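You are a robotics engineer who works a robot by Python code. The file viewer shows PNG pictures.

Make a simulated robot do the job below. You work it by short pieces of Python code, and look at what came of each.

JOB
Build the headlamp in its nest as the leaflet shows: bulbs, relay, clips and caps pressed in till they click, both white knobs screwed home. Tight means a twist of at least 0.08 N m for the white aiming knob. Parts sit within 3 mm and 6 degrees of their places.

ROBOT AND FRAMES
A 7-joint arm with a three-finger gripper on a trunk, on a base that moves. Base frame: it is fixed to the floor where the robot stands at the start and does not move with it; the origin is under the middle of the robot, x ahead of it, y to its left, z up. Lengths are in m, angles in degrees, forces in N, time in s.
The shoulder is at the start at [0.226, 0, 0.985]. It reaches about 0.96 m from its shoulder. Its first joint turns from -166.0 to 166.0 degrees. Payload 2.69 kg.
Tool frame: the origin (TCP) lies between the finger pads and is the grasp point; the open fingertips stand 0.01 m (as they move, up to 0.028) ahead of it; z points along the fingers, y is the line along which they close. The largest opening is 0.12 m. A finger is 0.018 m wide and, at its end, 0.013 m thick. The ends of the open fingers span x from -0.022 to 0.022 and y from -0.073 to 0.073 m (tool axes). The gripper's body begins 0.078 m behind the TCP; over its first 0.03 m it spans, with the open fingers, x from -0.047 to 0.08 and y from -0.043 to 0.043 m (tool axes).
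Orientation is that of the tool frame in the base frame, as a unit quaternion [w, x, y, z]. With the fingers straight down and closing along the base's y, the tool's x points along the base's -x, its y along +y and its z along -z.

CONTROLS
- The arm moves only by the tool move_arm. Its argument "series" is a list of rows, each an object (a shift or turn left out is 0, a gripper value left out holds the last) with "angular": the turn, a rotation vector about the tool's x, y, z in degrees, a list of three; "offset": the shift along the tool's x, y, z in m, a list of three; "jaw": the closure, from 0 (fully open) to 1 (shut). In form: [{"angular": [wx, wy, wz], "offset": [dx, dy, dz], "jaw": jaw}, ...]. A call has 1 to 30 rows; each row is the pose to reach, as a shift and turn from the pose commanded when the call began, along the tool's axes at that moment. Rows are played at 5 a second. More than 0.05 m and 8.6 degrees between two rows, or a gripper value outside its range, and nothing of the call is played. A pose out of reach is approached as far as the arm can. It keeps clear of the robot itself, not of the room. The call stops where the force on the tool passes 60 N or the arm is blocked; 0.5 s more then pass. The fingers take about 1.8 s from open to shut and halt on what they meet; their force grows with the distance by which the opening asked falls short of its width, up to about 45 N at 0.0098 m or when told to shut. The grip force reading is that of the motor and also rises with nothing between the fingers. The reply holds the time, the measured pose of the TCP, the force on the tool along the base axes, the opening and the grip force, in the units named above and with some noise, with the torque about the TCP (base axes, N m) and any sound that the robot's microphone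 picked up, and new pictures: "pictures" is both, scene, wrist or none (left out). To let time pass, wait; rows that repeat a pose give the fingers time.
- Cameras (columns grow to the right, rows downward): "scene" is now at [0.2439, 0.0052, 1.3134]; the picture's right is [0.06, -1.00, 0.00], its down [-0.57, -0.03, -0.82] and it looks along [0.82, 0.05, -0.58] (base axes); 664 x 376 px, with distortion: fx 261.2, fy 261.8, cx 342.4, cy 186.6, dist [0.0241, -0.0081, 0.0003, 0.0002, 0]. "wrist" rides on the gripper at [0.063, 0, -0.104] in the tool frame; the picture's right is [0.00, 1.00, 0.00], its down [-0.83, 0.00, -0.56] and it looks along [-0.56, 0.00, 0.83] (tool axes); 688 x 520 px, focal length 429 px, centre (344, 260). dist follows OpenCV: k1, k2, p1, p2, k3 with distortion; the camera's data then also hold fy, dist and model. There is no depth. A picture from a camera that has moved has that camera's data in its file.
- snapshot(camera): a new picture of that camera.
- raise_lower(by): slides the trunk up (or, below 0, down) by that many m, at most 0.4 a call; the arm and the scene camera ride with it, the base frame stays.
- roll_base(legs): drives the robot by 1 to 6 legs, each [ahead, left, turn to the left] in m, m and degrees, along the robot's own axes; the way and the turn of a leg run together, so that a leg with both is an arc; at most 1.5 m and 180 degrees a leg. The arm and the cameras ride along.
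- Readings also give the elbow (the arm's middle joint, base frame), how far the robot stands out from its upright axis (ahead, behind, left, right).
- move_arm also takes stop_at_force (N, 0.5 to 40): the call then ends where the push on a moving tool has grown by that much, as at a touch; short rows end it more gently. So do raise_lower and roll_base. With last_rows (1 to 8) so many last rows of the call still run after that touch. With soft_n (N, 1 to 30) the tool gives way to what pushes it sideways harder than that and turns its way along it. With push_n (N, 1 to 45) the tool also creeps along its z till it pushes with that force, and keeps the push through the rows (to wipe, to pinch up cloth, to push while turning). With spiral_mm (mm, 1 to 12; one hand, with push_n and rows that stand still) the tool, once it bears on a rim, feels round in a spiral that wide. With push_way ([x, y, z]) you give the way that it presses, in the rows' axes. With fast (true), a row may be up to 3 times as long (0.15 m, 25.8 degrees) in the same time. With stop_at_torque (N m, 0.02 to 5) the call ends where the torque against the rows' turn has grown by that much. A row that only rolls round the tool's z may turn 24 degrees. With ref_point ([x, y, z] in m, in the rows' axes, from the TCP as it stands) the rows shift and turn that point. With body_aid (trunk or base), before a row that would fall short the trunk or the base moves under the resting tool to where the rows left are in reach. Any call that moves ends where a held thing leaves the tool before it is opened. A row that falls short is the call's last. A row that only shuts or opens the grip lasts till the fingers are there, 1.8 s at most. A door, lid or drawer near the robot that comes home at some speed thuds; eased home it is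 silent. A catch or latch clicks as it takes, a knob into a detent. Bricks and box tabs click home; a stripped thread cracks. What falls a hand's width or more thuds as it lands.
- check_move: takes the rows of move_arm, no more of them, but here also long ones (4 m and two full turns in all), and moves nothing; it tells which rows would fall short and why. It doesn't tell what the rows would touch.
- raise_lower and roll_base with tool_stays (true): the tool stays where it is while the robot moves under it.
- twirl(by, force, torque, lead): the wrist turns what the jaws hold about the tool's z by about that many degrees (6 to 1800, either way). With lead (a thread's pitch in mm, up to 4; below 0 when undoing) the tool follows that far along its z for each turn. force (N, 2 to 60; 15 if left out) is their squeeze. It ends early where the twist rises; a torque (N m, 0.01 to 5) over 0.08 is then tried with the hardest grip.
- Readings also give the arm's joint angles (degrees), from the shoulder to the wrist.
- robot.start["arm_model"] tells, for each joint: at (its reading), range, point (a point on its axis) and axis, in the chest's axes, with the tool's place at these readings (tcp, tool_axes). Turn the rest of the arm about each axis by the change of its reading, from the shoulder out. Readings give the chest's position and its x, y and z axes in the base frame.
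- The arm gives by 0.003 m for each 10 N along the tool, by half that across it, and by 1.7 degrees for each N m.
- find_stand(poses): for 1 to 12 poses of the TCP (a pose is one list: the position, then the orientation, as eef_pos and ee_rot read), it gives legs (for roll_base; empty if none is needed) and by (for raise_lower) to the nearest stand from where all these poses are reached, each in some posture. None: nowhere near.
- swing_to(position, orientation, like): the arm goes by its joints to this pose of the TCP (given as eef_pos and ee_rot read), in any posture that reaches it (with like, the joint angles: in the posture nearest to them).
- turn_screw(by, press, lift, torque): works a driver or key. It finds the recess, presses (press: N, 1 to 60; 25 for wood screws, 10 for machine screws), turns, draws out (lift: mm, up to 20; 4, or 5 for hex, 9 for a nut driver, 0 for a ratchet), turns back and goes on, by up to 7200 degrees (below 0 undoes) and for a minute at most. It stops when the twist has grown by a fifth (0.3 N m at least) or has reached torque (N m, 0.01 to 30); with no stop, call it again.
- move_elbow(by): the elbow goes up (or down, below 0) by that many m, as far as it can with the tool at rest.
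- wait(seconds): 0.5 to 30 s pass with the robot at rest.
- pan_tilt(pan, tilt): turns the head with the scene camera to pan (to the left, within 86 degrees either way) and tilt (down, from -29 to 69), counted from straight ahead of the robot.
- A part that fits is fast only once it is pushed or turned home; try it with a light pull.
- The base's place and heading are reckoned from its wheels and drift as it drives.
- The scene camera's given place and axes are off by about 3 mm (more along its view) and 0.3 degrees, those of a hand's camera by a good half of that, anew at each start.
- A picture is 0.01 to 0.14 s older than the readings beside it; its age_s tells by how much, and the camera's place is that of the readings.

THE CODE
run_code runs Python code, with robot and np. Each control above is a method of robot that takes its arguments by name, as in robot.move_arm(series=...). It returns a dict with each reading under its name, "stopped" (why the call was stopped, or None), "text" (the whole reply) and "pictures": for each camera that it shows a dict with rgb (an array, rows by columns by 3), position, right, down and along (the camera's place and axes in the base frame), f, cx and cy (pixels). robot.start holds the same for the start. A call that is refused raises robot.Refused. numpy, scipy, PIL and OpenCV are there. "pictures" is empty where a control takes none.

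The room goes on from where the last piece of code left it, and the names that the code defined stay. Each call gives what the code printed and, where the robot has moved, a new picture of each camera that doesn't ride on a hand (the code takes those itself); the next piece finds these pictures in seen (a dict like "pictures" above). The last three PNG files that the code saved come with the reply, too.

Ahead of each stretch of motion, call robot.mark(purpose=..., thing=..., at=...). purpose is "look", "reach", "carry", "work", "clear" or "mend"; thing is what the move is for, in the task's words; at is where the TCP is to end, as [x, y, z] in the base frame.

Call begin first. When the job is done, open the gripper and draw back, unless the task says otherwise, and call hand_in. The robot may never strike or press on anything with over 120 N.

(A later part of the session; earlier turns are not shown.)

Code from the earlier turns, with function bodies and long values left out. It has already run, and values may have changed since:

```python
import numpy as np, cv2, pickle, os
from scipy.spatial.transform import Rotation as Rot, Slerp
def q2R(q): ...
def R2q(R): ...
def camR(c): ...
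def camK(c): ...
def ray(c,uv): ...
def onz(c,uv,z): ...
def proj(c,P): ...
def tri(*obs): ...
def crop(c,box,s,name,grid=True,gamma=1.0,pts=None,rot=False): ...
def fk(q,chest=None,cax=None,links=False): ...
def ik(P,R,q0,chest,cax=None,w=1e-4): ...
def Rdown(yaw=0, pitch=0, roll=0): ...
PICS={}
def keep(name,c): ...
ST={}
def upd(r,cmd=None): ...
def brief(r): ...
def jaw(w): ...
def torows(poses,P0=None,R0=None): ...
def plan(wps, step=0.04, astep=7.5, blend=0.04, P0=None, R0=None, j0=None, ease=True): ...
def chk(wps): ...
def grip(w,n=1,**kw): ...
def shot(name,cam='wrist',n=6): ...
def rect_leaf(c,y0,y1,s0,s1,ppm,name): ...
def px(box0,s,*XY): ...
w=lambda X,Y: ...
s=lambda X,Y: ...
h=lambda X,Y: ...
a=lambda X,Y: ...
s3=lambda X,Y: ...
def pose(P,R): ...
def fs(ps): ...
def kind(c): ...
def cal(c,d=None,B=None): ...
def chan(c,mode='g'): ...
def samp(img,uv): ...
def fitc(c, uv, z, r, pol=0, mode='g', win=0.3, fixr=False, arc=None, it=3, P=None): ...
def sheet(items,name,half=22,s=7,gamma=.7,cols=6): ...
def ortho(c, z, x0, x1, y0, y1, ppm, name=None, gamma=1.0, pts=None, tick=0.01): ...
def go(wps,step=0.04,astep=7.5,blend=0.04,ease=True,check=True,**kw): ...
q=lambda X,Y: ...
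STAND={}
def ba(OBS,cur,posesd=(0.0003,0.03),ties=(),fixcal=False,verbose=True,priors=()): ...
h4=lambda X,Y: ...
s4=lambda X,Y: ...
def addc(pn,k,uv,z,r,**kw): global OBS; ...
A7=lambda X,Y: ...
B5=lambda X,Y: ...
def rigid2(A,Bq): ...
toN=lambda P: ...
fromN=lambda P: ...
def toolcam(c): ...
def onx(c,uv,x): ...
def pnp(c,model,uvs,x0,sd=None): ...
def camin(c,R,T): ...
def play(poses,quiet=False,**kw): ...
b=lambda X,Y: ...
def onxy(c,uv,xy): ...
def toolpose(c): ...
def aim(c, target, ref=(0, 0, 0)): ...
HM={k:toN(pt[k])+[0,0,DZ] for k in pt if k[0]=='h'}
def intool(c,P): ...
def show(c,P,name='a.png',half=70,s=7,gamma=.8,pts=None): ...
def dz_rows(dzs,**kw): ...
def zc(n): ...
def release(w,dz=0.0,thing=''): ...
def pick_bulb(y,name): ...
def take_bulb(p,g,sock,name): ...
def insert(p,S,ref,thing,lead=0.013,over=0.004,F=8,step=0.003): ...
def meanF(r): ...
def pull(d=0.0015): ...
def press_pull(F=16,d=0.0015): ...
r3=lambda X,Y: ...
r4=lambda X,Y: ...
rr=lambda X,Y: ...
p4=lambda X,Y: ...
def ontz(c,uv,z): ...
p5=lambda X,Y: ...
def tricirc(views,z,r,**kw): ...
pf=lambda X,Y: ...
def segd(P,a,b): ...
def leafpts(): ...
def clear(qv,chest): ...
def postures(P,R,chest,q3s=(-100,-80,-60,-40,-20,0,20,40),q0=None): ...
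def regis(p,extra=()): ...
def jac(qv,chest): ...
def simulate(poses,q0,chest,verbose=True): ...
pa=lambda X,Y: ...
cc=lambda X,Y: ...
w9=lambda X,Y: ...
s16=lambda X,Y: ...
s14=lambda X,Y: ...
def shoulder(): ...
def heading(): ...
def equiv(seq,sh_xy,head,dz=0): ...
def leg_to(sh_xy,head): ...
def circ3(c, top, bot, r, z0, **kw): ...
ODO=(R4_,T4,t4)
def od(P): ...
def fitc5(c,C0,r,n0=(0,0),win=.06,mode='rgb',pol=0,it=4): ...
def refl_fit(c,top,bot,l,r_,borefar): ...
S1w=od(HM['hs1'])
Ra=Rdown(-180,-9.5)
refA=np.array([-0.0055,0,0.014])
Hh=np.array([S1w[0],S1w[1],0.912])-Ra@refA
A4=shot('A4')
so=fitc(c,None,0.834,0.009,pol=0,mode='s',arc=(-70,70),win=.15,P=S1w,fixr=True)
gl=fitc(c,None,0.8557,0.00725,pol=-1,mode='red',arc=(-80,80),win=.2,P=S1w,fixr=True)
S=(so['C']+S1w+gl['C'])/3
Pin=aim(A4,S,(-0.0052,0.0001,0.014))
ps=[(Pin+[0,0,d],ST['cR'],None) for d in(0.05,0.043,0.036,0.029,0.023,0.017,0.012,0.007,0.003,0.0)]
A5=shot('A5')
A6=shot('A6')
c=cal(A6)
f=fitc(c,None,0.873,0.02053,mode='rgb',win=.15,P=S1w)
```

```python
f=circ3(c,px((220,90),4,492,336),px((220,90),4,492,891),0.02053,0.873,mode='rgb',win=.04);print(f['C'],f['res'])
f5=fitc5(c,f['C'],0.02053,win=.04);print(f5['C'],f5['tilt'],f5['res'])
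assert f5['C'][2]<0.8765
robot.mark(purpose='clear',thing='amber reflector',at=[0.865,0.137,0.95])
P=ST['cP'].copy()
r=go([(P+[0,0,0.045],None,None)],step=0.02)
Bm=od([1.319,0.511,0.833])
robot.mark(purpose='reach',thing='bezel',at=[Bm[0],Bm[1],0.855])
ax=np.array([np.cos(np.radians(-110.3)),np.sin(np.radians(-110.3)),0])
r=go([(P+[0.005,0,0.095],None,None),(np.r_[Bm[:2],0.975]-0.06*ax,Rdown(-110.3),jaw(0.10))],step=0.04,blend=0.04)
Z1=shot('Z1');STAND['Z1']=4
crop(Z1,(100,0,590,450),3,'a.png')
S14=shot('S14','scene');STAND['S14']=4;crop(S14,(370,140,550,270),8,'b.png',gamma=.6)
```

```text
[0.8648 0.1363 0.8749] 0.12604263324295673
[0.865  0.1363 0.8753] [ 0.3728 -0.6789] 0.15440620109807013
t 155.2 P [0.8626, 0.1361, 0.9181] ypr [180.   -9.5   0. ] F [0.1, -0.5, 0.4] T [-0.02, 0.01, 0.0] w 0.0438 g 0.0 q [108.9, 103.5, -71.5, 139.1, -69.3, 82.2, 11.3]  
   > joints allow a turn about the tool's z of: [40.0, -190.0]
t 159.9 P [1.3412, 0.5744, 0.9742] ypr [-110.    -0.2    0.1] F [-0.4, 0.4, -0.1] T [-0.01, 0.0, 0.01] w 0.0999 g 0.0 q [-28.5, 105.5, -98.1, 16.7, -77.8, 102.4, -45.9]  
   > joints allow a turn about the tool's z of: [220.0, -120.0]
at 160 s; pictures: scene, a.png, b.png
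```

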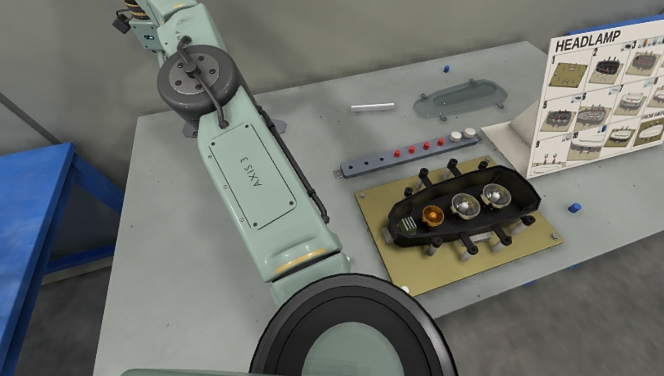

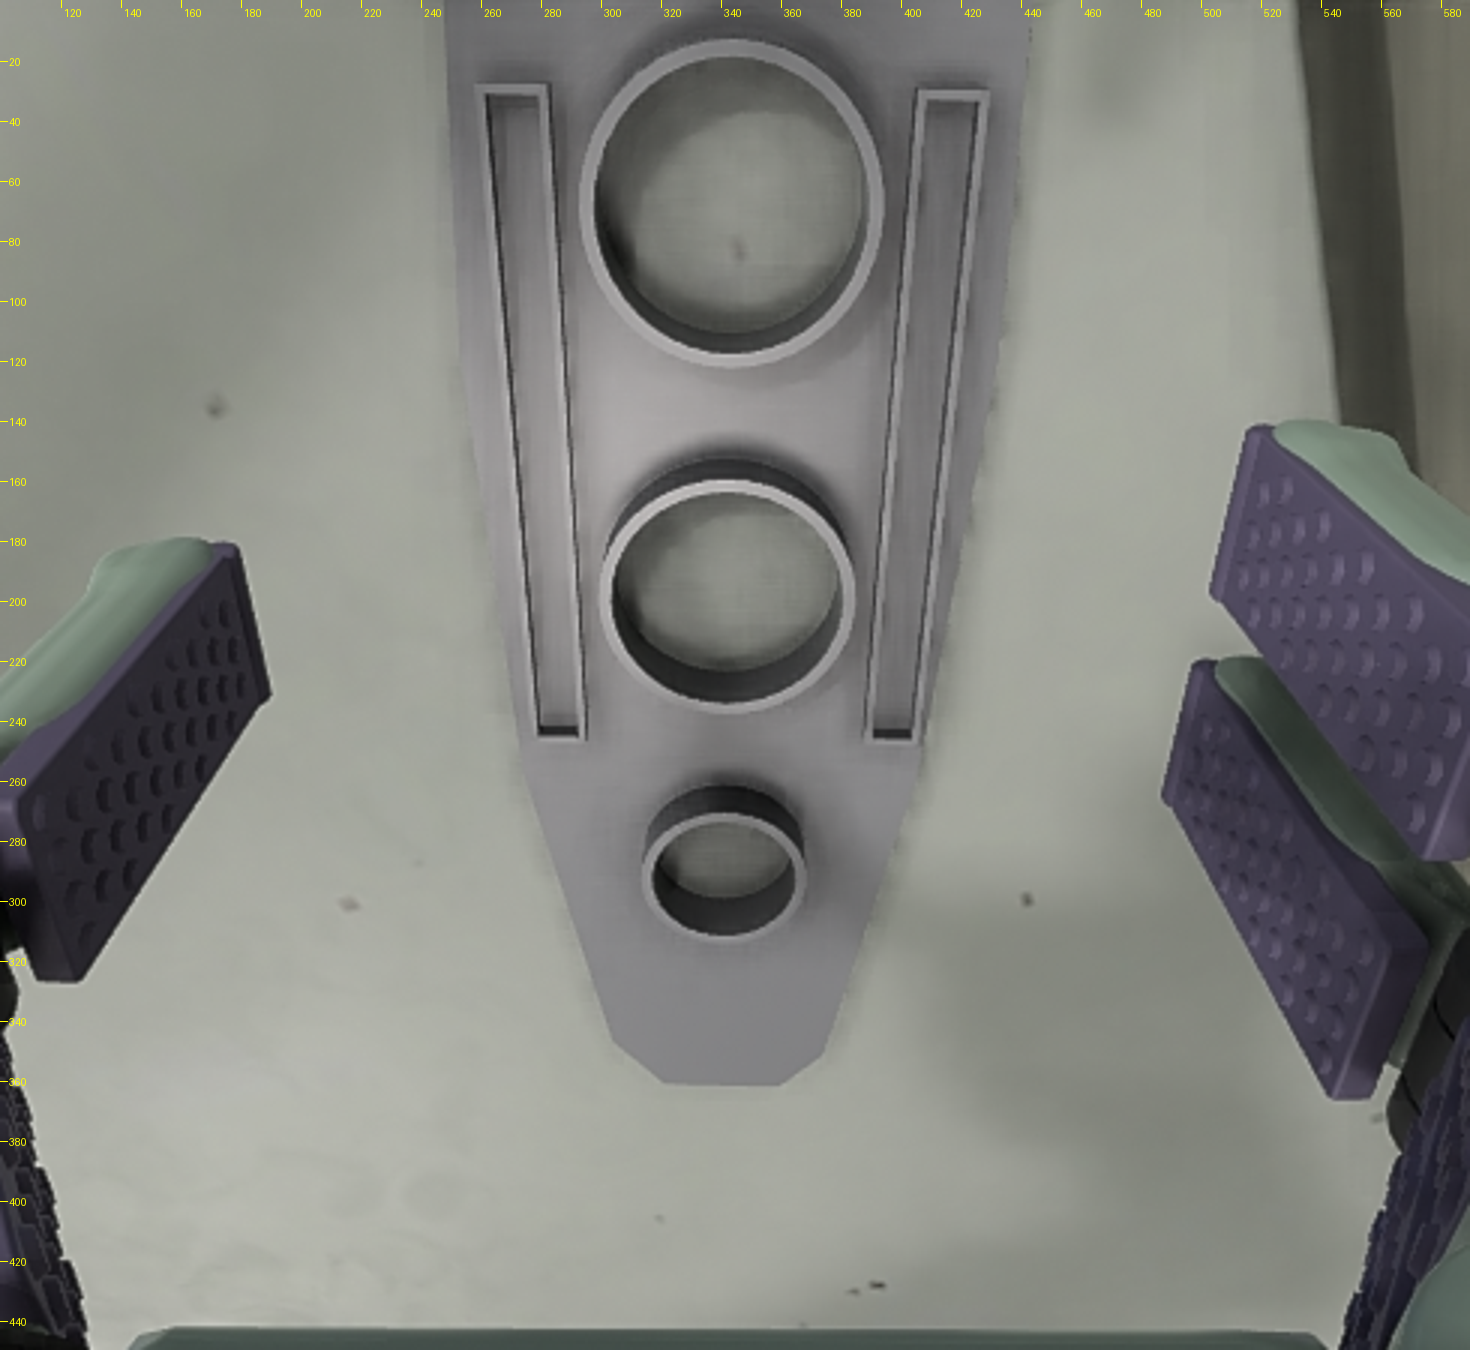

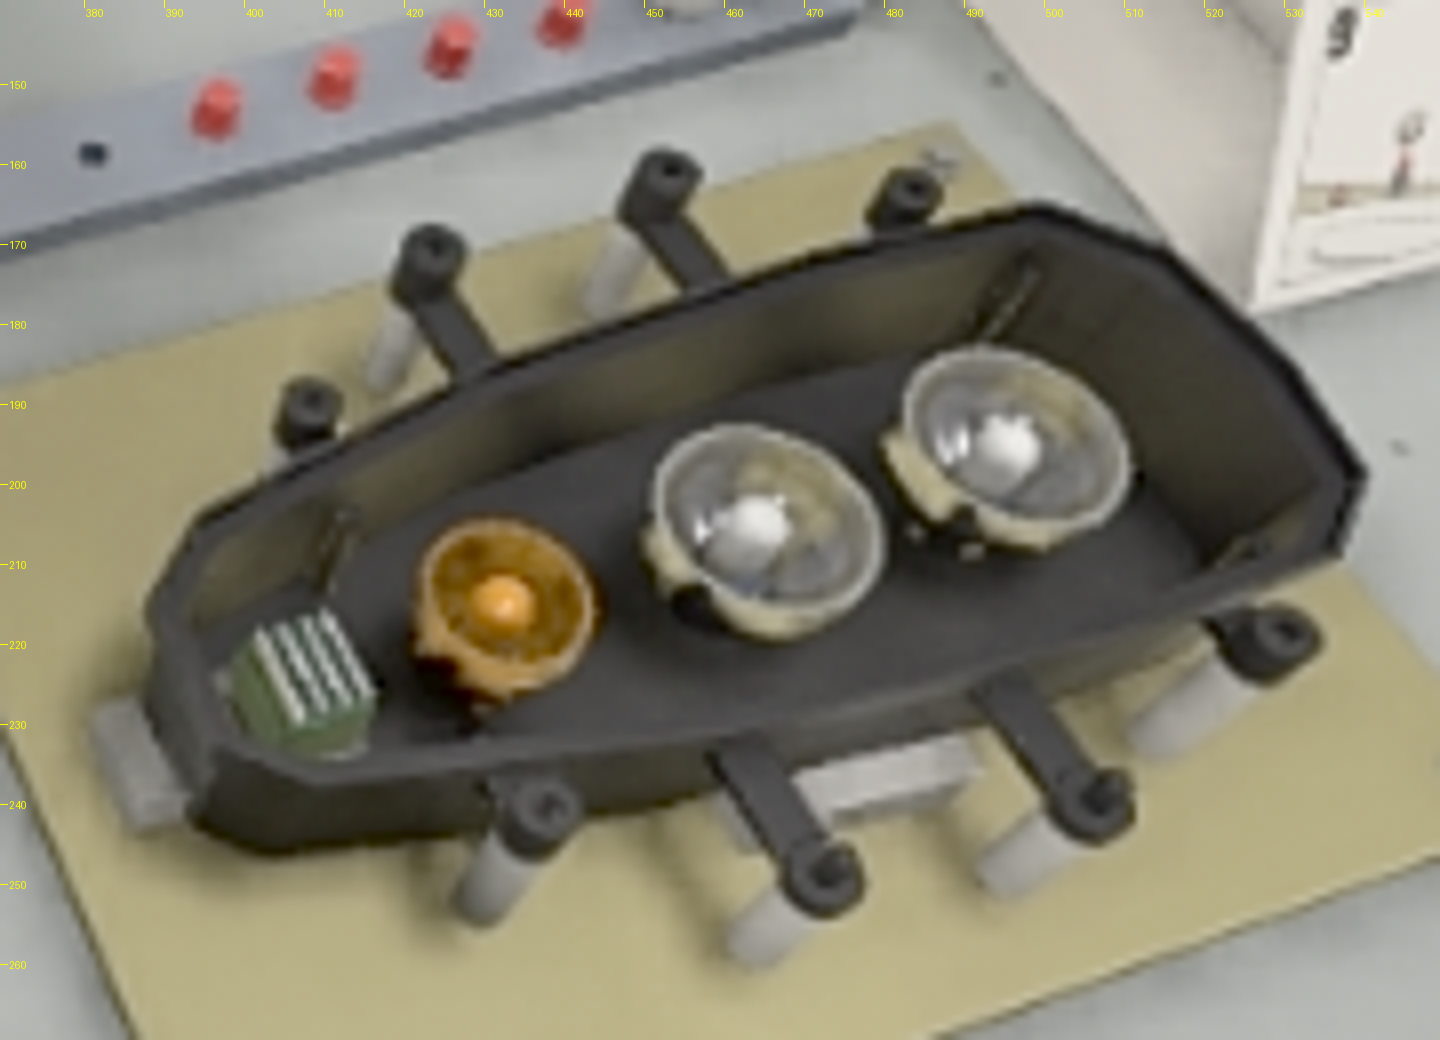

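```python
c=cal(Z1); z3=lambda X,Y:px((100,0),3,X,Y)
for zt in(0.832,0.834,0.836):
    F={}
    for k,t_,b_ in[('b',(731,55),(731,353)),('m',(727,492),(727,703)),('s',(724,822),(724,935))]:
        a1,a2=onz(c,z3(*t_),zt),onz(c,z3(*b_),zt); F[k]=fitc(c,None,zt,np.linalg.norm(a1-a2)/2,pol=1,win=.05,P=(a1+a2)/2)
    print(zt,{k:(F[k]['C'][:2],round(F[k]['r'],5)) for k in F},np.linalg.norm(F['b']['C']-F['m']['C']),np.linalg.norm(F['s']['C']-F['m']['C']))
print(np.linalg.norm(HM['hs3']-HM['hs2']),np.linalg.norm(HM['hs1']-HM['hs2']))
print('ring base',onxy(c,z3(724,784),F['s']['C']-0.0192*ax),'hole bottom',onxy(c,z3(724,897),F['s']['C']+0.017*ax))
```

```text
0.832 {'b': (array([1.3497, 0.5915]), np.float64(0.02436)), 'm': (array([1.3233, 0.5203]), np.float64(0.02433)), 's': (array([1.2975, 0.451 ]), np.float64(0.01737))} 0.07592445321330224 0.07388549525728523
0.834 {'b': (array([1.3498, 0.5918]), np.float64(0.02417)), 'm': (array([1.3236, 0.5212]), np.float64(0.02414)), 's': (array([1.298 , 0.4525]), np.float64(0.01723))} 0.07530597663457411 0.0732836279221964
0.836 {'b': (array([1.3499, 0.5921]), np.float64(0.02397)), 'm': (array([1.3239, 0.5221]), np.float64(0.02394)), 's': (array([1.2986, 0.454 ]), np.float64(0.01709))} 0.07468750005582908 0.07268176058710236
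0.07622755436029433 0.074077823116698
ring base [1.3051 0.4721 0.8234] hole bottom [1.2927 0.438  0.8211]
at 160 s; pictures: none, as the robot has not moved
```

```python
zt=0.8315;F={}
for k,t_,b_ in[('b',(731,55),(731,353)),('m',(727,492),(727,703)),('s',(724,822),(724,935))]:
    a1,a2=onz(c,z3(*t_),zt),onz(c,z3(*b_),zt); F[k]=fitc(c,None,zt,np.linalg.norm(a1-a2)/2,pol=1,win=.05,P=(a1+a2)/2)
tb,Rb,Tb,e=rigid2([F[k]['C'] for k in'smb'],[HM[k] for k in('hs1','hs2','hs3')]);print(np.degrees(tb),e*1e3)
toB=lambda P:np.r_[Rb@P[:2]+Tb,P[2]]
print('outline',[toB(onz(c,z3(*p),0.8205)).round(4) for p in[(443,20),(456,300),(524,770),(612,1040),(665,1083),(780,1086),(824,1054),(923,760),(1005,330),(1030,20)]])
GR=[toB(onz(c,z3(*p),0.8245)) for p in[(485,95),(539,95),(579,735),(538,735),(927,99),(979,100),(911,739),(873,739)]];print('grooves',np.array(GR))
d=F['s']['C']-F['b']['C']; yawB=np.degrees(np.arctan2(d[1],d[0]));print(yawB)
Pt,Rt=toolpose(Z1); dyaw=yawB-np.degrees(np.arctan2(-Rt[1,0],-Rt[0,0])); print(dyaw)
Rg=Rot.from_euler('z',dyaw,degrees=True).as_matrix()@ST['cR']
G=aim(Z1,[F['m']['C'][0],F['m']['C'][1],0.8555])
r=go([(G+[0,0,0.04],Rg,jaw(0.068)),(G+[0,0,0.008],None,None)],step=0.03,blend=0.02)
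r=play([(G+[0,0,d_],Rg,None) for d_ in(0.005,0.002,0,-0.002,-0.004)],stop_at_force=3)
Z2=shot('Z2');STAND['Z2']=4;print(toolpose(Z2)[0]);crop(Z2,(100,0,590,450),3,'a.png')
```

```text
-159.22734514146018 [[ 0.0388 -0.0771]
 [-0.0752 -0.036 ]
 [ 0.0364  0.1132]]
outline [array([ 0.9096, -0.0474,  0.8205]), array([ 0.912 , -0.001 ,  0.8205]), array([0.9066, 0.1068, 0.8205]), array([0.8885, 0.196 , 0.8205]), array([0.874 , 0.2128, 0.8205]), array([0.8412, 0.2135, 0.8205]), array([0.8294, 0.2005, 0.8205]), array([0.8116, 0.1023, 0.8205]), array([0.8058, 0.0026, 0.8205]), array([ 0.8086, -0.0494,  0.8205])]
grooves [[ 0.9027 -0.0365  0.8245]
 [ 0.8933 -0.0367  0.8245]
 [ 0.8925  0.0943  0.8245]
 [ 0.902   0.0945  0.8245]
 [ 0.8256 -0.0374  0.8245]
 [ 0.8165 -0.0374  0.8245]
 [ 0.8158  0.094   0.8245]
 [ 0.8246  0.0942  0.8245]]
-110.39461288962951
-0.5686955382560939
t 161.6 P [1.3217, 0.5217, 0.8641] ypr [-110.8   -0.1   -0.1] F [1.3, -0.3, -0.1] T [0.02, -0.01, -0.01] w 0.0682 g 0.1 q [-6.2, 98.4, -94.1, 54.0, -80.7, 91.6, -30.6]  
   > joints allow a turn about the tool's z of: [200.0, -140.0]
t 163.5 P [1.3218, 0.5213, 0.8543] ypr [-110.8   -0.1   -0.1] F [0.0, -0.3, 0.0] T [-0.01, 0.0, -0.01] w 0.0682 g 0.1 q [-5.9, 97.6, -94.5, 54.4, -81.1, 90.7, -30.5] STOP: stopped in row 5: the force on the tool changed by as much as was asked; the commanded pose now lies on the row's line, as far along as the tool got
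   > joints allow a turn about the tool's z of: [200.0, -140.0]
   > stopped in row 5: the force on the tool changed by as much as was asked; the commanded pose now lies on the row's line, as far along as the tool got
[1.3225 0.5222 0.8534]
at 164 s; pictures: scene, a.png
```

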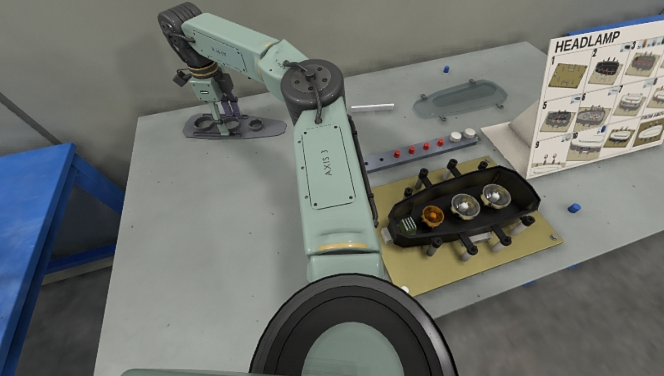

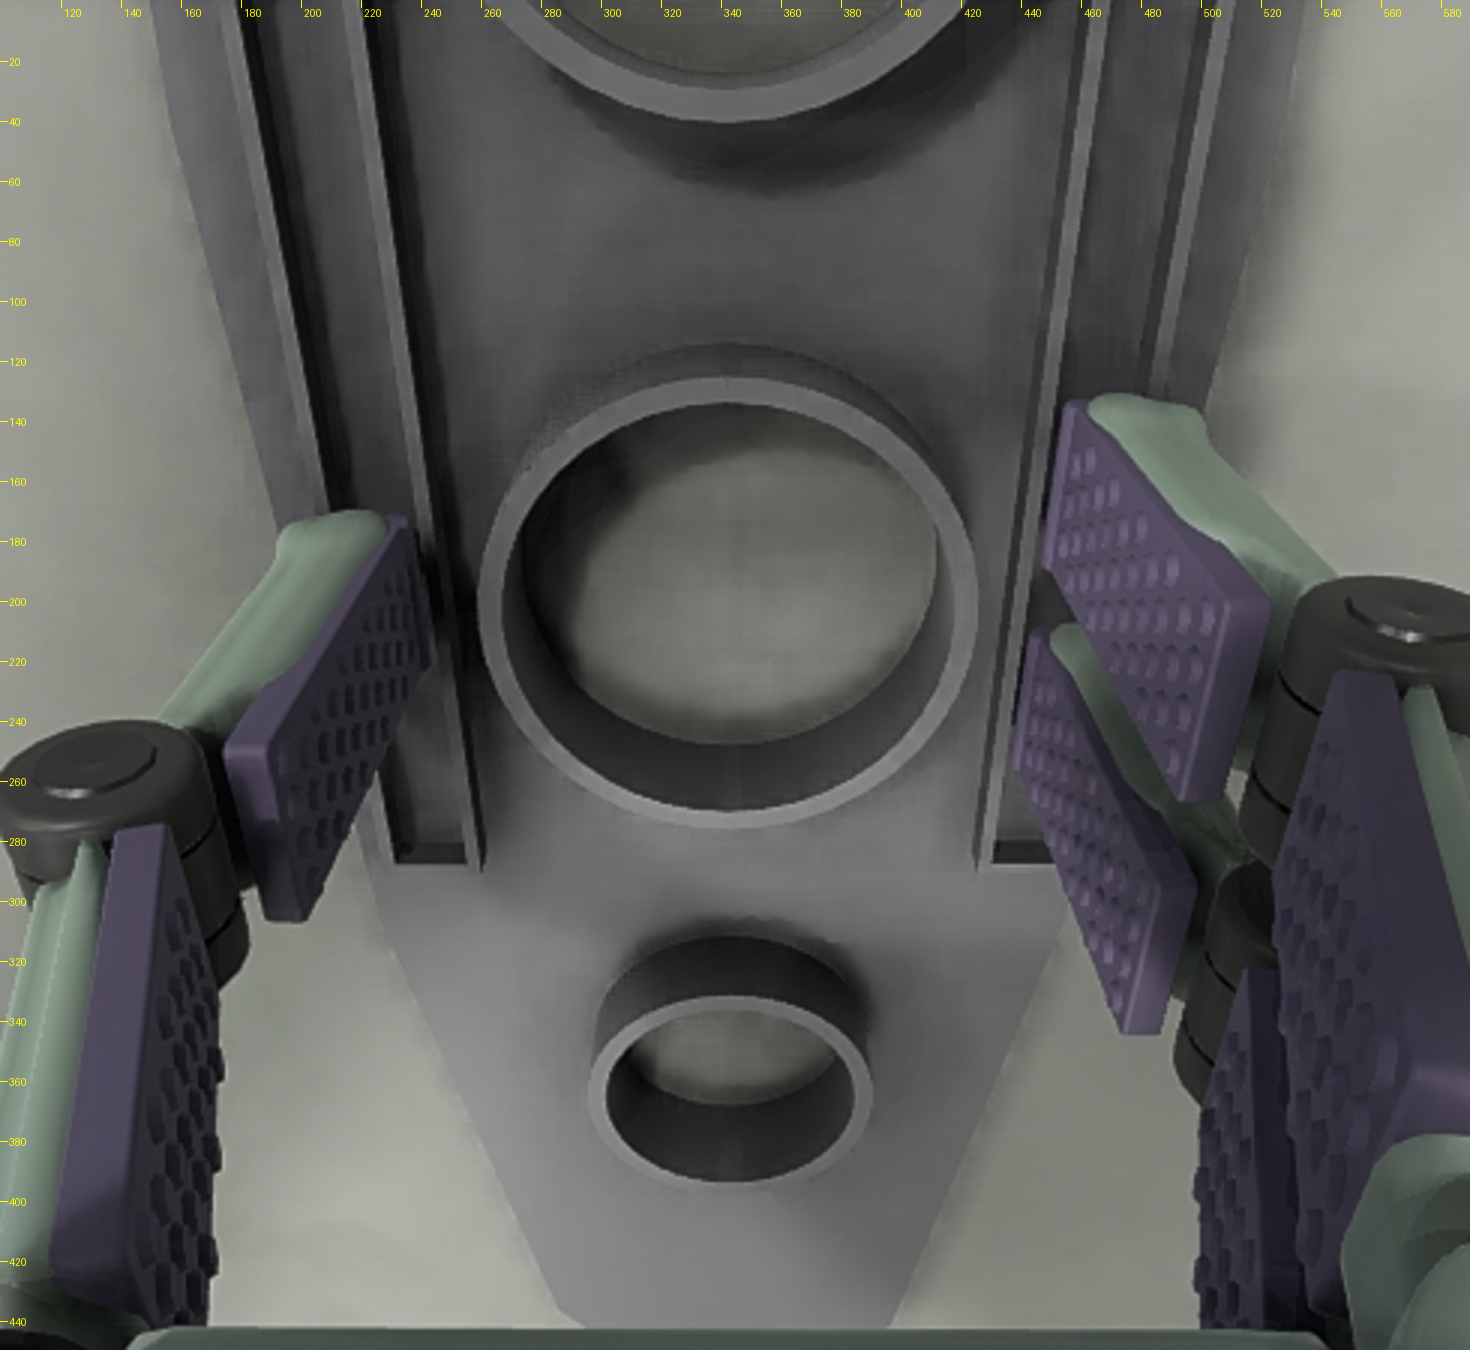

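```python
P=ST['cP'].copy()
r=play([(P+[0,0,0.0025],Rg,jaw(0.062)),(P+[0,0,0.0025],Rg,jaw(0.0465))]+[(P+[0,0,0.0025],Rg,None)]*3)
Z3=shot('Z3')
robot.mark(purpose='carry',thing='bezel',at=list(od([0.859,0.057,0.912])))
r=go([(P+[0,0,0.03],None,None)],step=0.015)
Z4=shot('Z4')
def bezel_in_tool(p,z0=0.025):
    tc=toolcam(p); z=z0
    for it in range(3):
        m=fitc(tc,None,z,0.0244,pol=0,win=.08,P=[0,0] if it==0 else m['C']); z=tc['position'][2]+(z-tc['position'][2])*0.02438/m['r']
    m=fitc(tc,None,z,0.0244,pol=0,win=.04,P=m['C']); s_=fitc(tc,None,z,0.0174,pol=1,win=.12,P=m['C']+[-0.0741,0,0]); b_=fitc(tc,None,z,0.0244,pol=0,win=.04,P=m['C']+[0.0762,0,0],arc=(150,210),fixr=True)
    print('m',m['C'],m['r'],'s',s_['C'],s_['r'],'b',b_['C']); return m,s_,b_
for p in(Z2,Z3,Z4): o=bezel_in_tool(p)
crop(Z4,(100,0,590,450),2.5,'a.png',pts=np.concatenate([x['out'] for x in o]))
```

```text
t 166.0 P [1.3224, 0.5198, 0.8579] ypr [-110.8   -0.1   -0.1] F [-0.2, -1.0, 0.4] T [-0.04, -0.08, 0.0] w 0.0527 g 27.2 q [-6.0, 97.8, -94.4, 54.1, -81.0, 91.0, -30.7]  
   > mean force: [0.0, 0.18, 0.34]
   > joints allow a turn about the tool's z of: [200.0, -140.0]
t 166.9 P [1.323, 0.5217, 0.8846] ypr [-110.8   -0.2   -0. ] F [-0.2, -0.5, 0.0] T [0.02, -0.02, -0.02] w 0.0527 g 27.5 q [-6.4, 99.8, -93.4, 52.9, -80.0, 93.1, -31.3]  
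   > joints allow a turn about the tool's z of: [200.0, -140.0]
m [-0.0004 -0.0001  0.0215] 0.024384555995420405 s [-0.0746  0.0002  0.0215] 0.0174370236661786 b [ 0.0755 -0.0004  0.0215]
m [0.0009 0.0005 0.0246] 0.02438305920268414 s [-0.0733  0.0008  0.0246] 0.017433466179778232 b [0.0768 0.0001 0.0246]
m [0.001  0.0005 0.0245] 0.024380981938322437 s [-0.0732  0.0008  0.0245] 0.01743794343385636 b [0.0768 0.0001 0.0245]
at 167 s; pictures: scene, a.png
```

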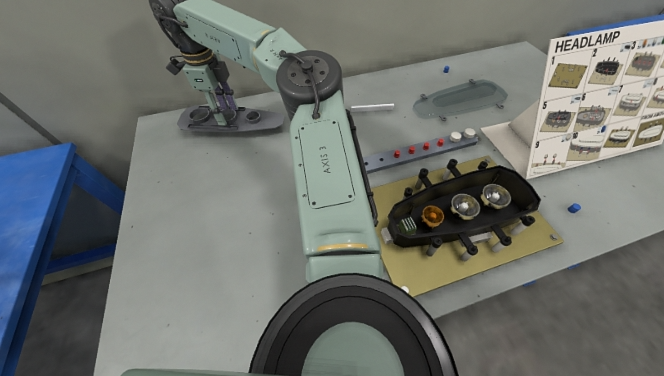

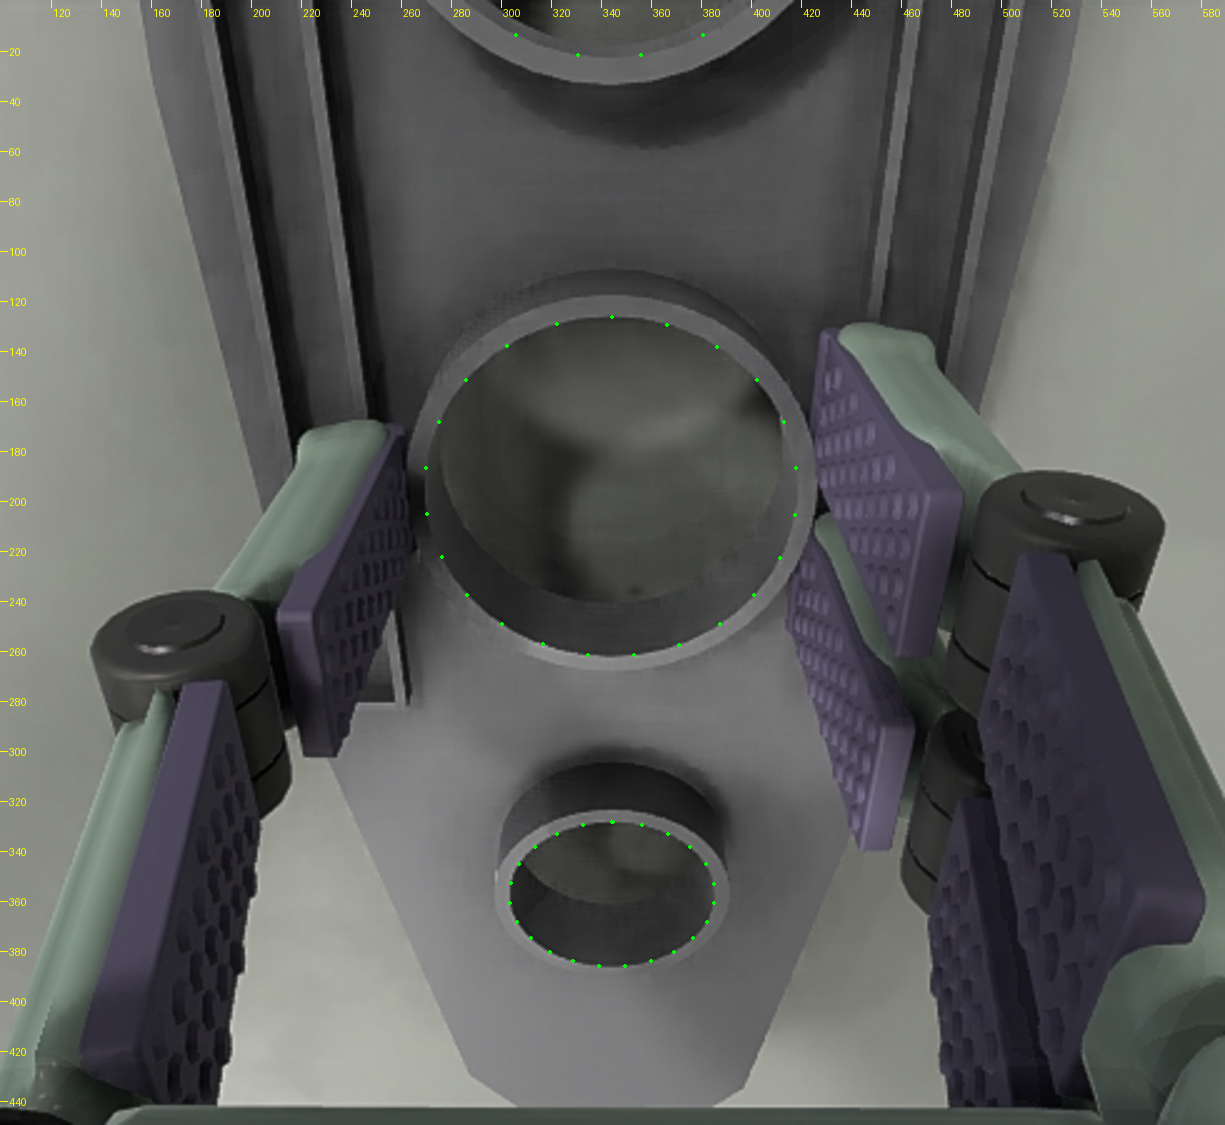

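```python
import inspect, os
import types
fn=[k for k,v in globals().items() if isinstance(v,types.FunctionType)]
print(fn)
print(ODO, HM, GR)
print(sorted(PICS))
c=shot('Z0'); s=shot('Z0s','scene')
crop(c,(0,0,688,520),1.5,'a.png'); crop(s,(0,0,664,376),2,'b.png')
```

```text
['s', 'q2R', 'R2q', 'camR', 'camK', 'ray', 'onz', 'proj', 'tri', 'crop', 'least_squares', 'fk', 'ik', 'Rdown', 'keep', 'upd', 'brief', 'jaw', 'torows', 'plan', 'play', 'go', 'chk', 'grip', 'shot', 'rect_leaf', 'px', 'w', 'a', 'b', 'h', 's3', 'q', 'pose', 'map_coordinates', 'gaussian_filter', 'gaussian_filter1d', 'kind', 'cal', 'chan', 'samp', 'fitc', 'sheet', 'ortho', '_go', 'ba', 'h4', 's4', 'addc', 'A7', 'B5', 'rigid2', 'toN', 'fromN', 'toolcam', 'onx', 'pnp', 'camin', 'onxy', 'toolpose', 'aim', 'intool', 'show', 'dz_rows', 'zc', 'release', 'pick_bulb', 'take_bulb', 'insert', 'press_pull', 'meanF', 'pull', 'r3', 'r4', 'p4', 'rr', 'ontz', 'p5', 'tricirc', 'pf', 'segd', 'leafpts', 'clear', 'postures', 'regis', 'jac', 'simulate', 'pa', 'cc', 'w9', 's16', 's14', 'shoulder', 'heading', 'equiv', 'leg_to', 'circ3', 'od', 'fitc5', 'refl_fit', 'z3', 'toB', 'bezel_in_tool']
(array([[ 1.    , -0.0022],
       [ 0.0022,  1.    ]]), array([0.0039, 0.0042]), np.float64(0.0021876855577535785)) {'hFL': array([0.9184, 0.1592, 0.8889]), 'hFR': array([ 0.9314, -0.0309,  0.8889]), 'hKL': array([0.9538, 0.1043, 0.8888]), 'hKR': array([0.9582, 0.0293, 0.8888]), 'hNL': array([0.8004, 0.1586, 0.8889]), 'hNR': array([ 0.7864, -0.0314,  0.889 ]), 'hs1': array([0.8584, 0.1309, 0.8449]), 'hs2': array([0.859 , 0.0568, 0.8449]), 'hs3': array([ 0.8594, -0.0194,  0.8449]), 'postNR': array([ 0.8133, -0.057 ,  0.8738]), 'postFR': array([ 0.9052, -0.0558,  0.8738]), 'postFL': array([0.8923, 0.1573, 0.8738]), 'postNL': array([0.8244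, 0.157 , 0.8738])} [array([ 0.9027, -0.0365,  0.8245]), array([ 0.8933, -0.0367,  0.8245]), array([0.8925, 0.0943, 0.8245]), array([0.902 , 0.0945, 0.8245]), array([ 0.8256, -0.0374,  0.8245]), array([ 0.8165, -0.0374,  0.8245]), array([0.8158, 0.094 , 0.8245]), array([0.8246, 0.0942, 0.8245])]
['A1', 'A2', 'A3', 'A4', 'A5', 'A6', 'B1', 'B2', 'B3', 'B4', 'B5', 'B6', 'B7', 'Bw1a', 'Bw1b', 'Bw2a', 'Bw2b', 'F1', 'F2', 'F3', 'F4', 'F5', 'F6', 'F7', 'F8', 'H1', 'H2', 'H3', 'H4', 'H5', 'L1', 'L2', 'N1', 'N2', 'R1', 'R2', 'R3', 'R4', 'R5', 'R6', 'S0', 'S1', 'S10', 'S11', 'S12', 'S13', 'S14', 'S2', 'S3', 'S4', 'S5', 'S6', 'S7', 'S8', 'S9', 'W0', 'W1', 'Z1', 'Z2', 'Z3', 'Z4', 't', 't1', 't2']
at 167 s; pictures: a.png, b.png
```

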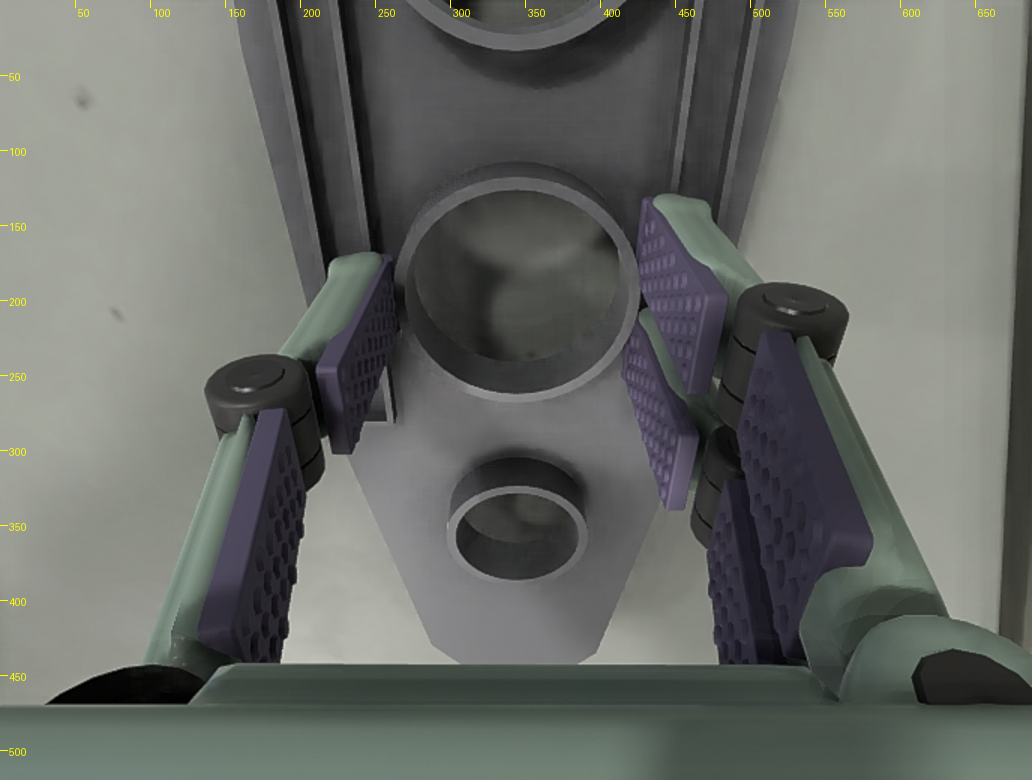

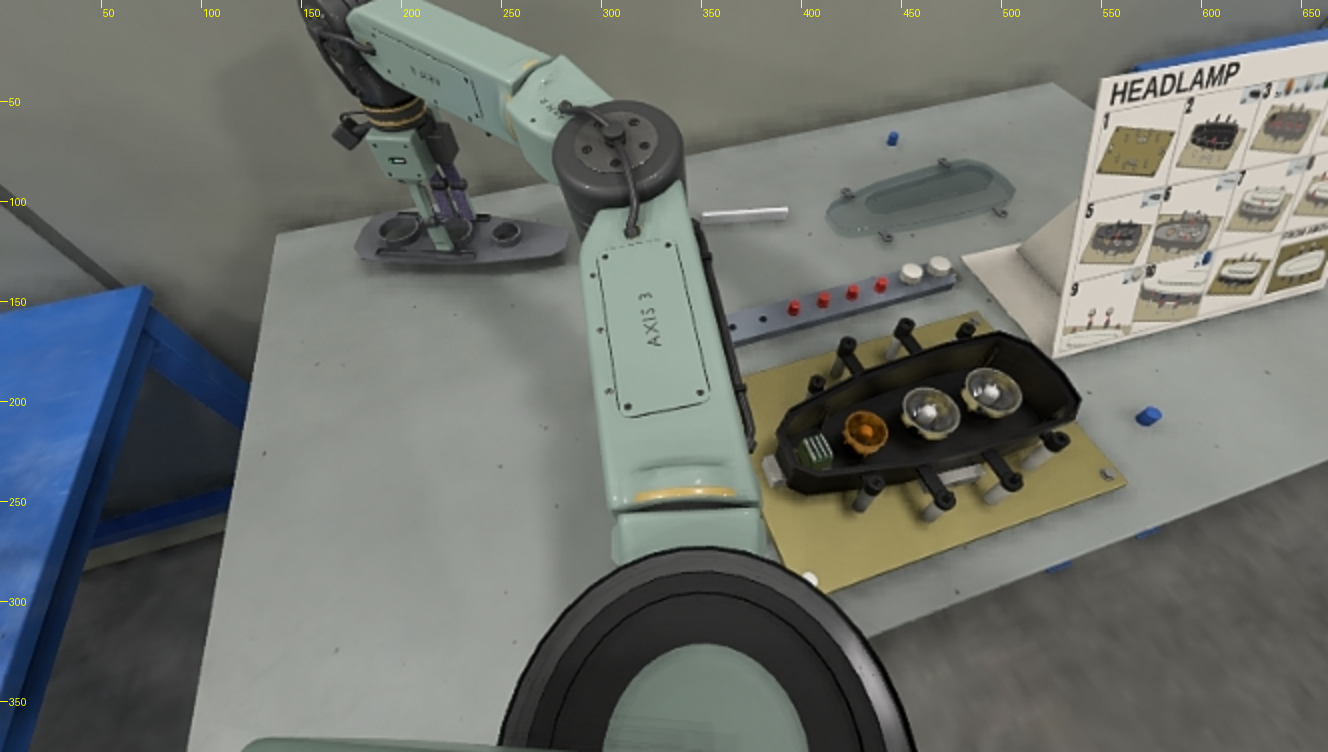

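```python
print([f for f in os.listdir('.') if f.endswith('.png')])
crop(PICS['L1'],(0,0,688,520),2,'a.png',grid=False); crop(PICS['L2'],(0,0,688,520),2,'b.png',grid=False)
H=od(HM['hs2']); print(H)
m,s_,b_=bezel_in_tool(c)
wps=[((1.30,0.49,0.95),Rdown(-120),None),((1.12,0.28,0.975),Rdown(-190),None),((H[0]+0.03,H[1]+0.02,0.975),Rdown(-262),None),((H[0],H[1],0.95),Rdown(-270),None)]
o=simulate(plan(wps),ST['q'],ST['chest'])
for x in o: print(np.round(x[0]),round(x[1],3),x[2].round(3))
```

```text
['s0.png', 'a.png', 'c.png', 's.png', 'w.png', 'w0.png', 'b.png']
[0.8628 0.0629 0.8449]
m [0.001  0.0005 0.0245] 0.024380398192154745 s [-0.0732  0.0008  0.0245] 0.01743838408365413 b [0.0768 0.0001 0.0245]
end q [126. 117. -81. 117. -63.  85.  82.] elbow [0.51  0.144 1.199] min leaflet clearance 0.194 at row 22 min elbow z 1.106
[ 22. 102. -92.  60. -79.  94. -29.] 0.414 [1.011 0.322 1.106]
[ 26. 105. -91.  63. -77.  96. -24.] 0.398 [1.    0.303 1.124]
[ 30. 106. -89.  68. -75.  97. -17.] 0.376 [0.988 0.279 1.135]
[ 35. 107. -89.  74. -74.  96.  -8.] 0.353 [0.972 0.252 1.142]
[ 40. 108. -88.  79. -72.  95.  -0.] 0.333 [0.954 0.227 1.148]
[ 46. 109. -87.  84. -71.  95.   7.] 0.318 [0.934 0.205 1.154]
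[ 50. 110. -86.  88. -70.  94.  14.] 0.307 [0.913 0.184 1.16 ]
[ 55. 111. -85.  92. -69.  93.  21.] 0.301 [0.89  0.167 1.166]
[ 60. 112. -85.  96. -68.  93.  27.] 0.299 [0.867 0.151 1.172]
[ 65. 113. -84.  99. -66.  92.  32.] 0.302 [0.842 0.137 1.177]
[ 70. 114. -83. 102. -65.  92.  38.] 0.309 [0.816 0.126 1.183]
[ 75. 114. -82. 104. -64.  91.  43.] 0.313 [0.789 0.116 1.188]
[ 80. 115. -81. 107. -63.  90.  48.] 0.314 [0.759 0.109 1.192]
[ 86. 116. -80. 110. -63.  90.  53.] 0.314 [0.729 0.104 1.196]
[ 91. 116. -80. 112. -62.  89.  57.] 0.309 [0.699 0.101 1.199]
[ 97. 117. -79. 114. -61.  89.  61.] 0.288 [0.669 0.102 1.201]
[102. 117. -78. 115. -61.  88.  65.] 0.269 [0.64  0.104 1.204]
[107. 117. -78. 116. -60.  88.  69.] 0.251 [0.613 0.109 1.205]
[112. 117. -78. 116. -60.  88.  72.] 0.234 [0.587 0.116 1.206]
[116. 118. -78. 117. -60.  88.  75.] 0.22 [0.563 0.124 1.207]
[120. 118. -78. 116. -60.  88.  78.] 0.209 [0.542 0.132 1.208]
[124. 117. -80. 117. -62.  86.  81.] 0.198 [0.52  0.14  1.203]
[126. 117. -81. 117. -63.  85.  82.] 0.194 [0.51  0.144 1.199]
at 167 s; pictures: a.png, b.png
```

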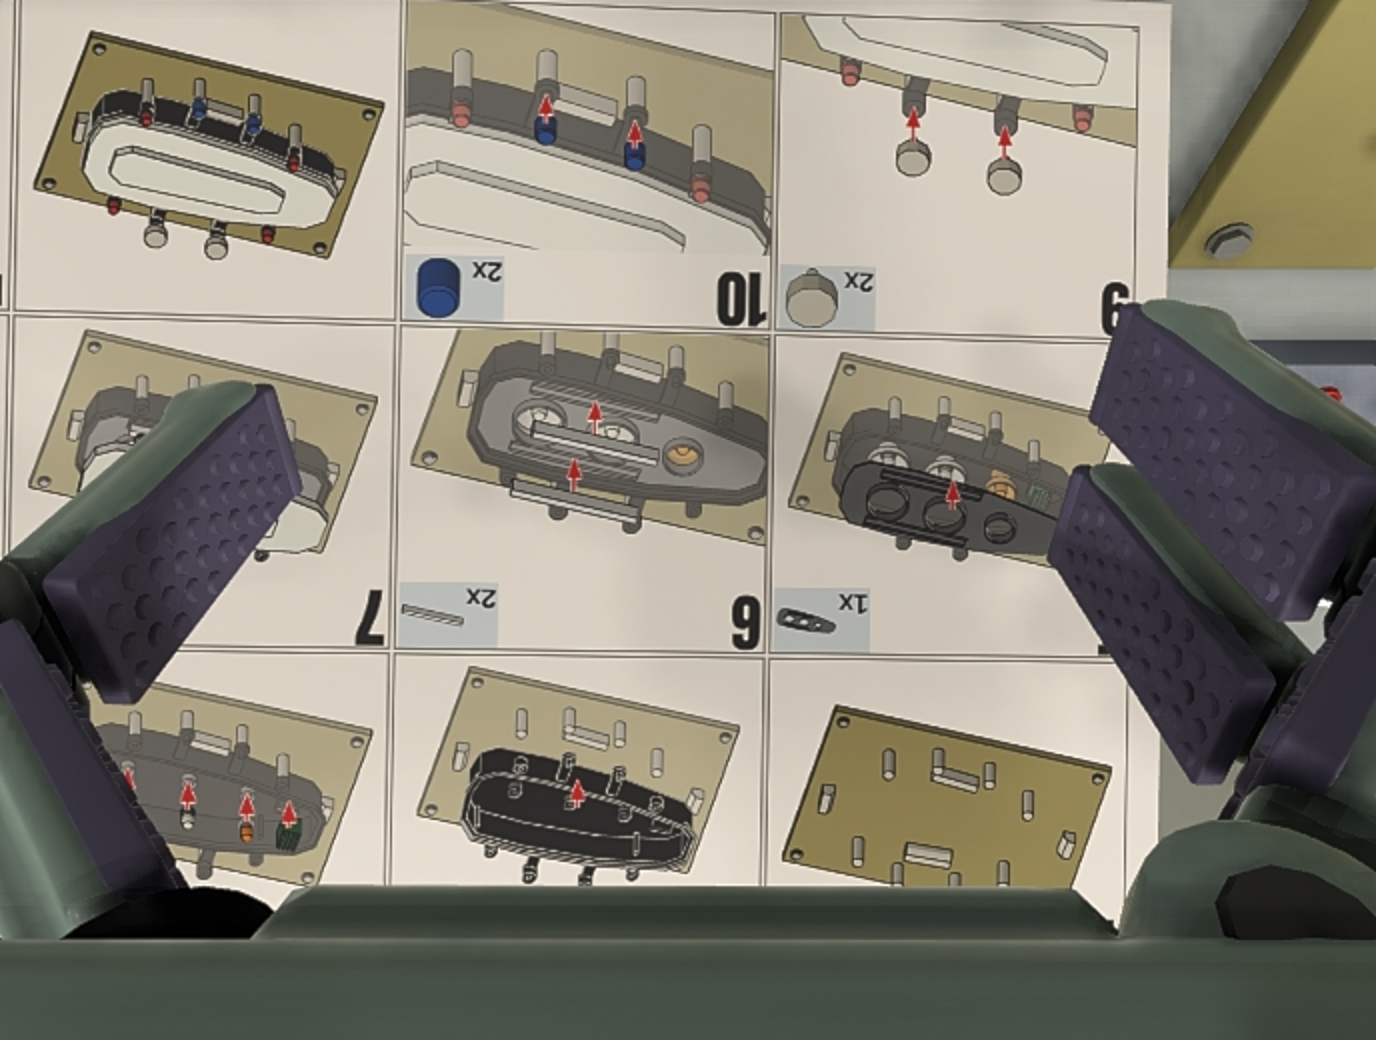

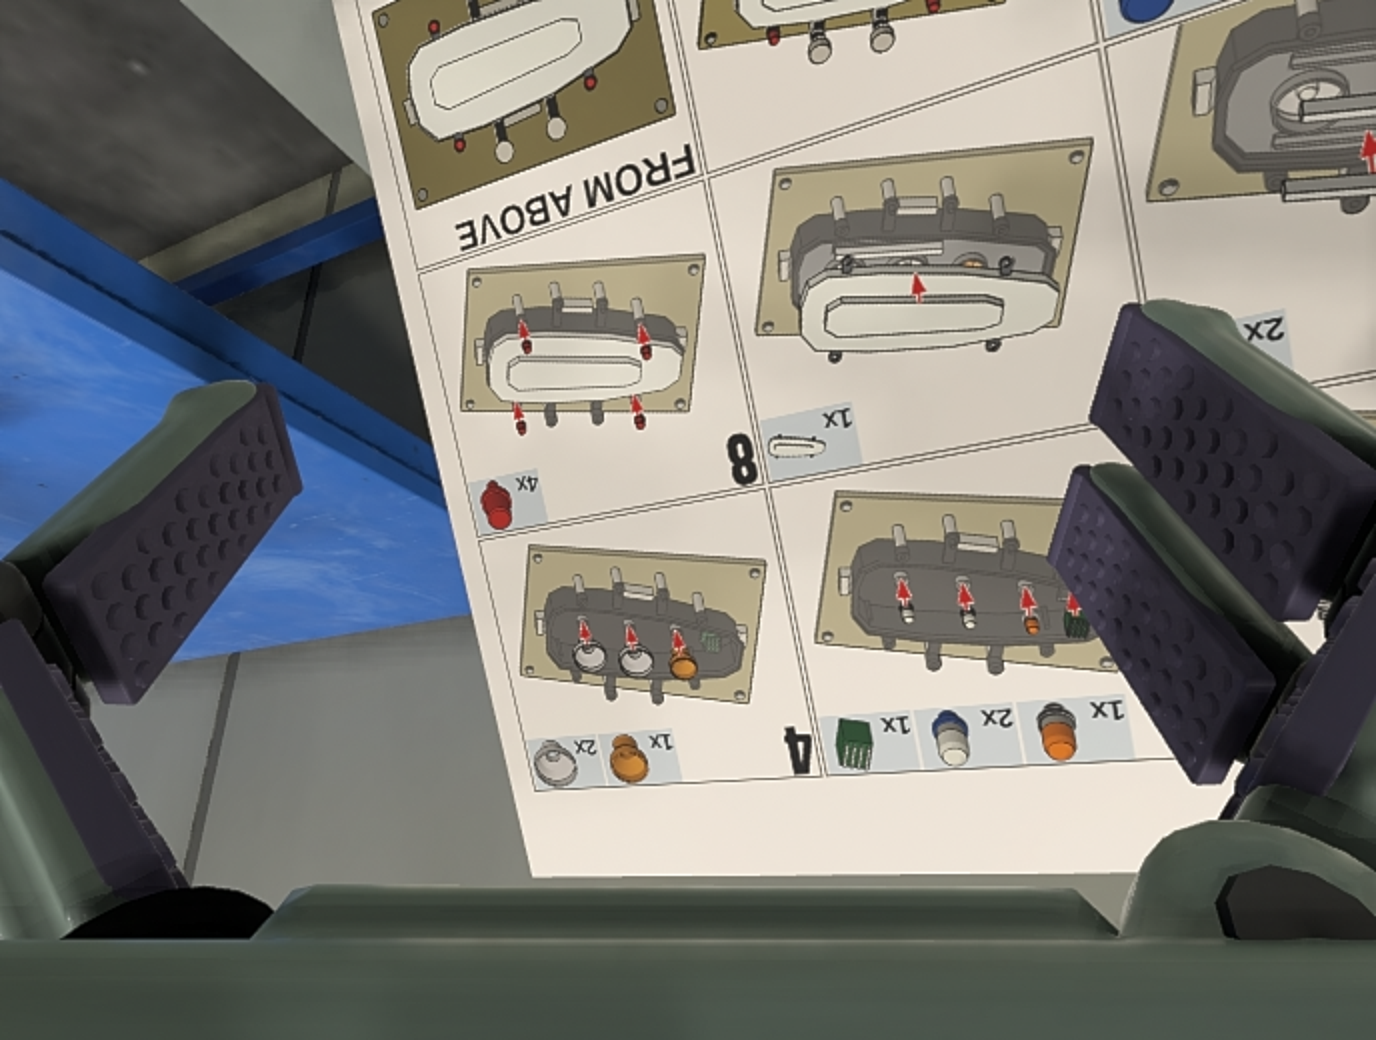

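```python
H=od(HM['hs2'])
Rf=Rdown(-270+0.13)
print(Rf)
# bezel axis in tool
ax=np.array(b_['C'])-np.array(s_['C']); print('bezel axis in tool deg',np.degrees(np.arctan2(ax[1],ax[0])))
hx=od(HM['hs3'])-od(HM['hs1']); print('housing axis',np.degrees(np.arctan2(hx[1],hx[0])), 'bezel axis in base',np.degrees(np.arctan2(*(Rf@ax)[[1,0]])))
Pseat=np.r_[H[:2],0.8875]-Rf@np.array(m['C']); print(Pseat)
wps=[((1.30,0.49,0.95),Rdown(-120),None),((1.12,0.28,0.975),Rdown(-190),None),((H[0]+0.03,H[1]+0.02,0.975),Rdown(-262),None),((Pseat[0],Pseat[1],0.947),Rf,None)]
ps=plan(wps); print(len(ps)); print(robot.check_move(series=torows(ps))['text'])
```

```text
[[ 0.0023 -1.      0.    ]
 [-1.     -0.0023  0.    ]
 [ 0.      0.     -1.    ]]
bezel axis in tool deg -0.2726880839408332
housing axis -89.49621138506696 bezel axis in base -89.59731191605917
[0.8632 0.0639 0.912 ]
23
every row is in reach
at 167 s; pictures: scene
```

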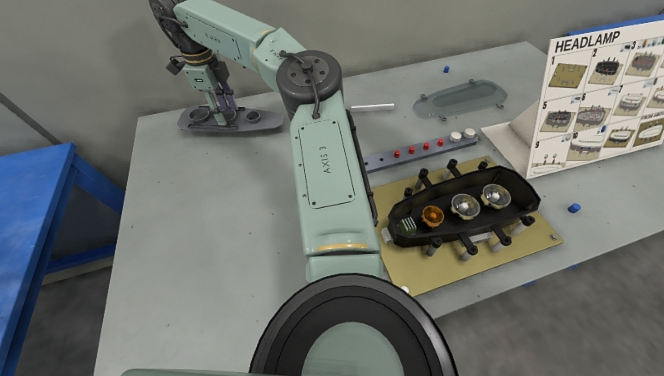

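```python
robot.mark(purpose='carry',thing='bezel',at=[float(x) for x in Pseat])
Rf=Rdown(-270)
wps[-1]=((Pseat[0],Pseat[1],0.947),Rf,None)
r=go(wps)
c=shot('Z5'); s=shot('S15','scene')
m,s_,b_=bezel_in_tool(c)
crop(c,(0,0,688,520),2,'a.png',gamma=.7); crop(s,(350,100,664,330),4,'b.png',gamma=.7)
```

```text
t 172.0 P [0.8617, 0.0628, 0.9447] ypr [90.2  0.1  0.2] F [0.9, -0.3, -1.4] T [-0.01, 0.01, -0.02] w 0.0527 g 27.1 q [102.4, 107.0, -74.4, 122.8, -67.2, 93.5, 91.9]  
   > joints allow a turn about the tool's z of: [30.0, -270.0]
m [0.001  0.0005 0.0246] 0.02438601994615753 s [-0.0732  0.0009  0.0246] 0.017402789207194534 b [0.0775 0.0017 0.0246]
at 172 s; pictures: scene, a.png, b.png
```

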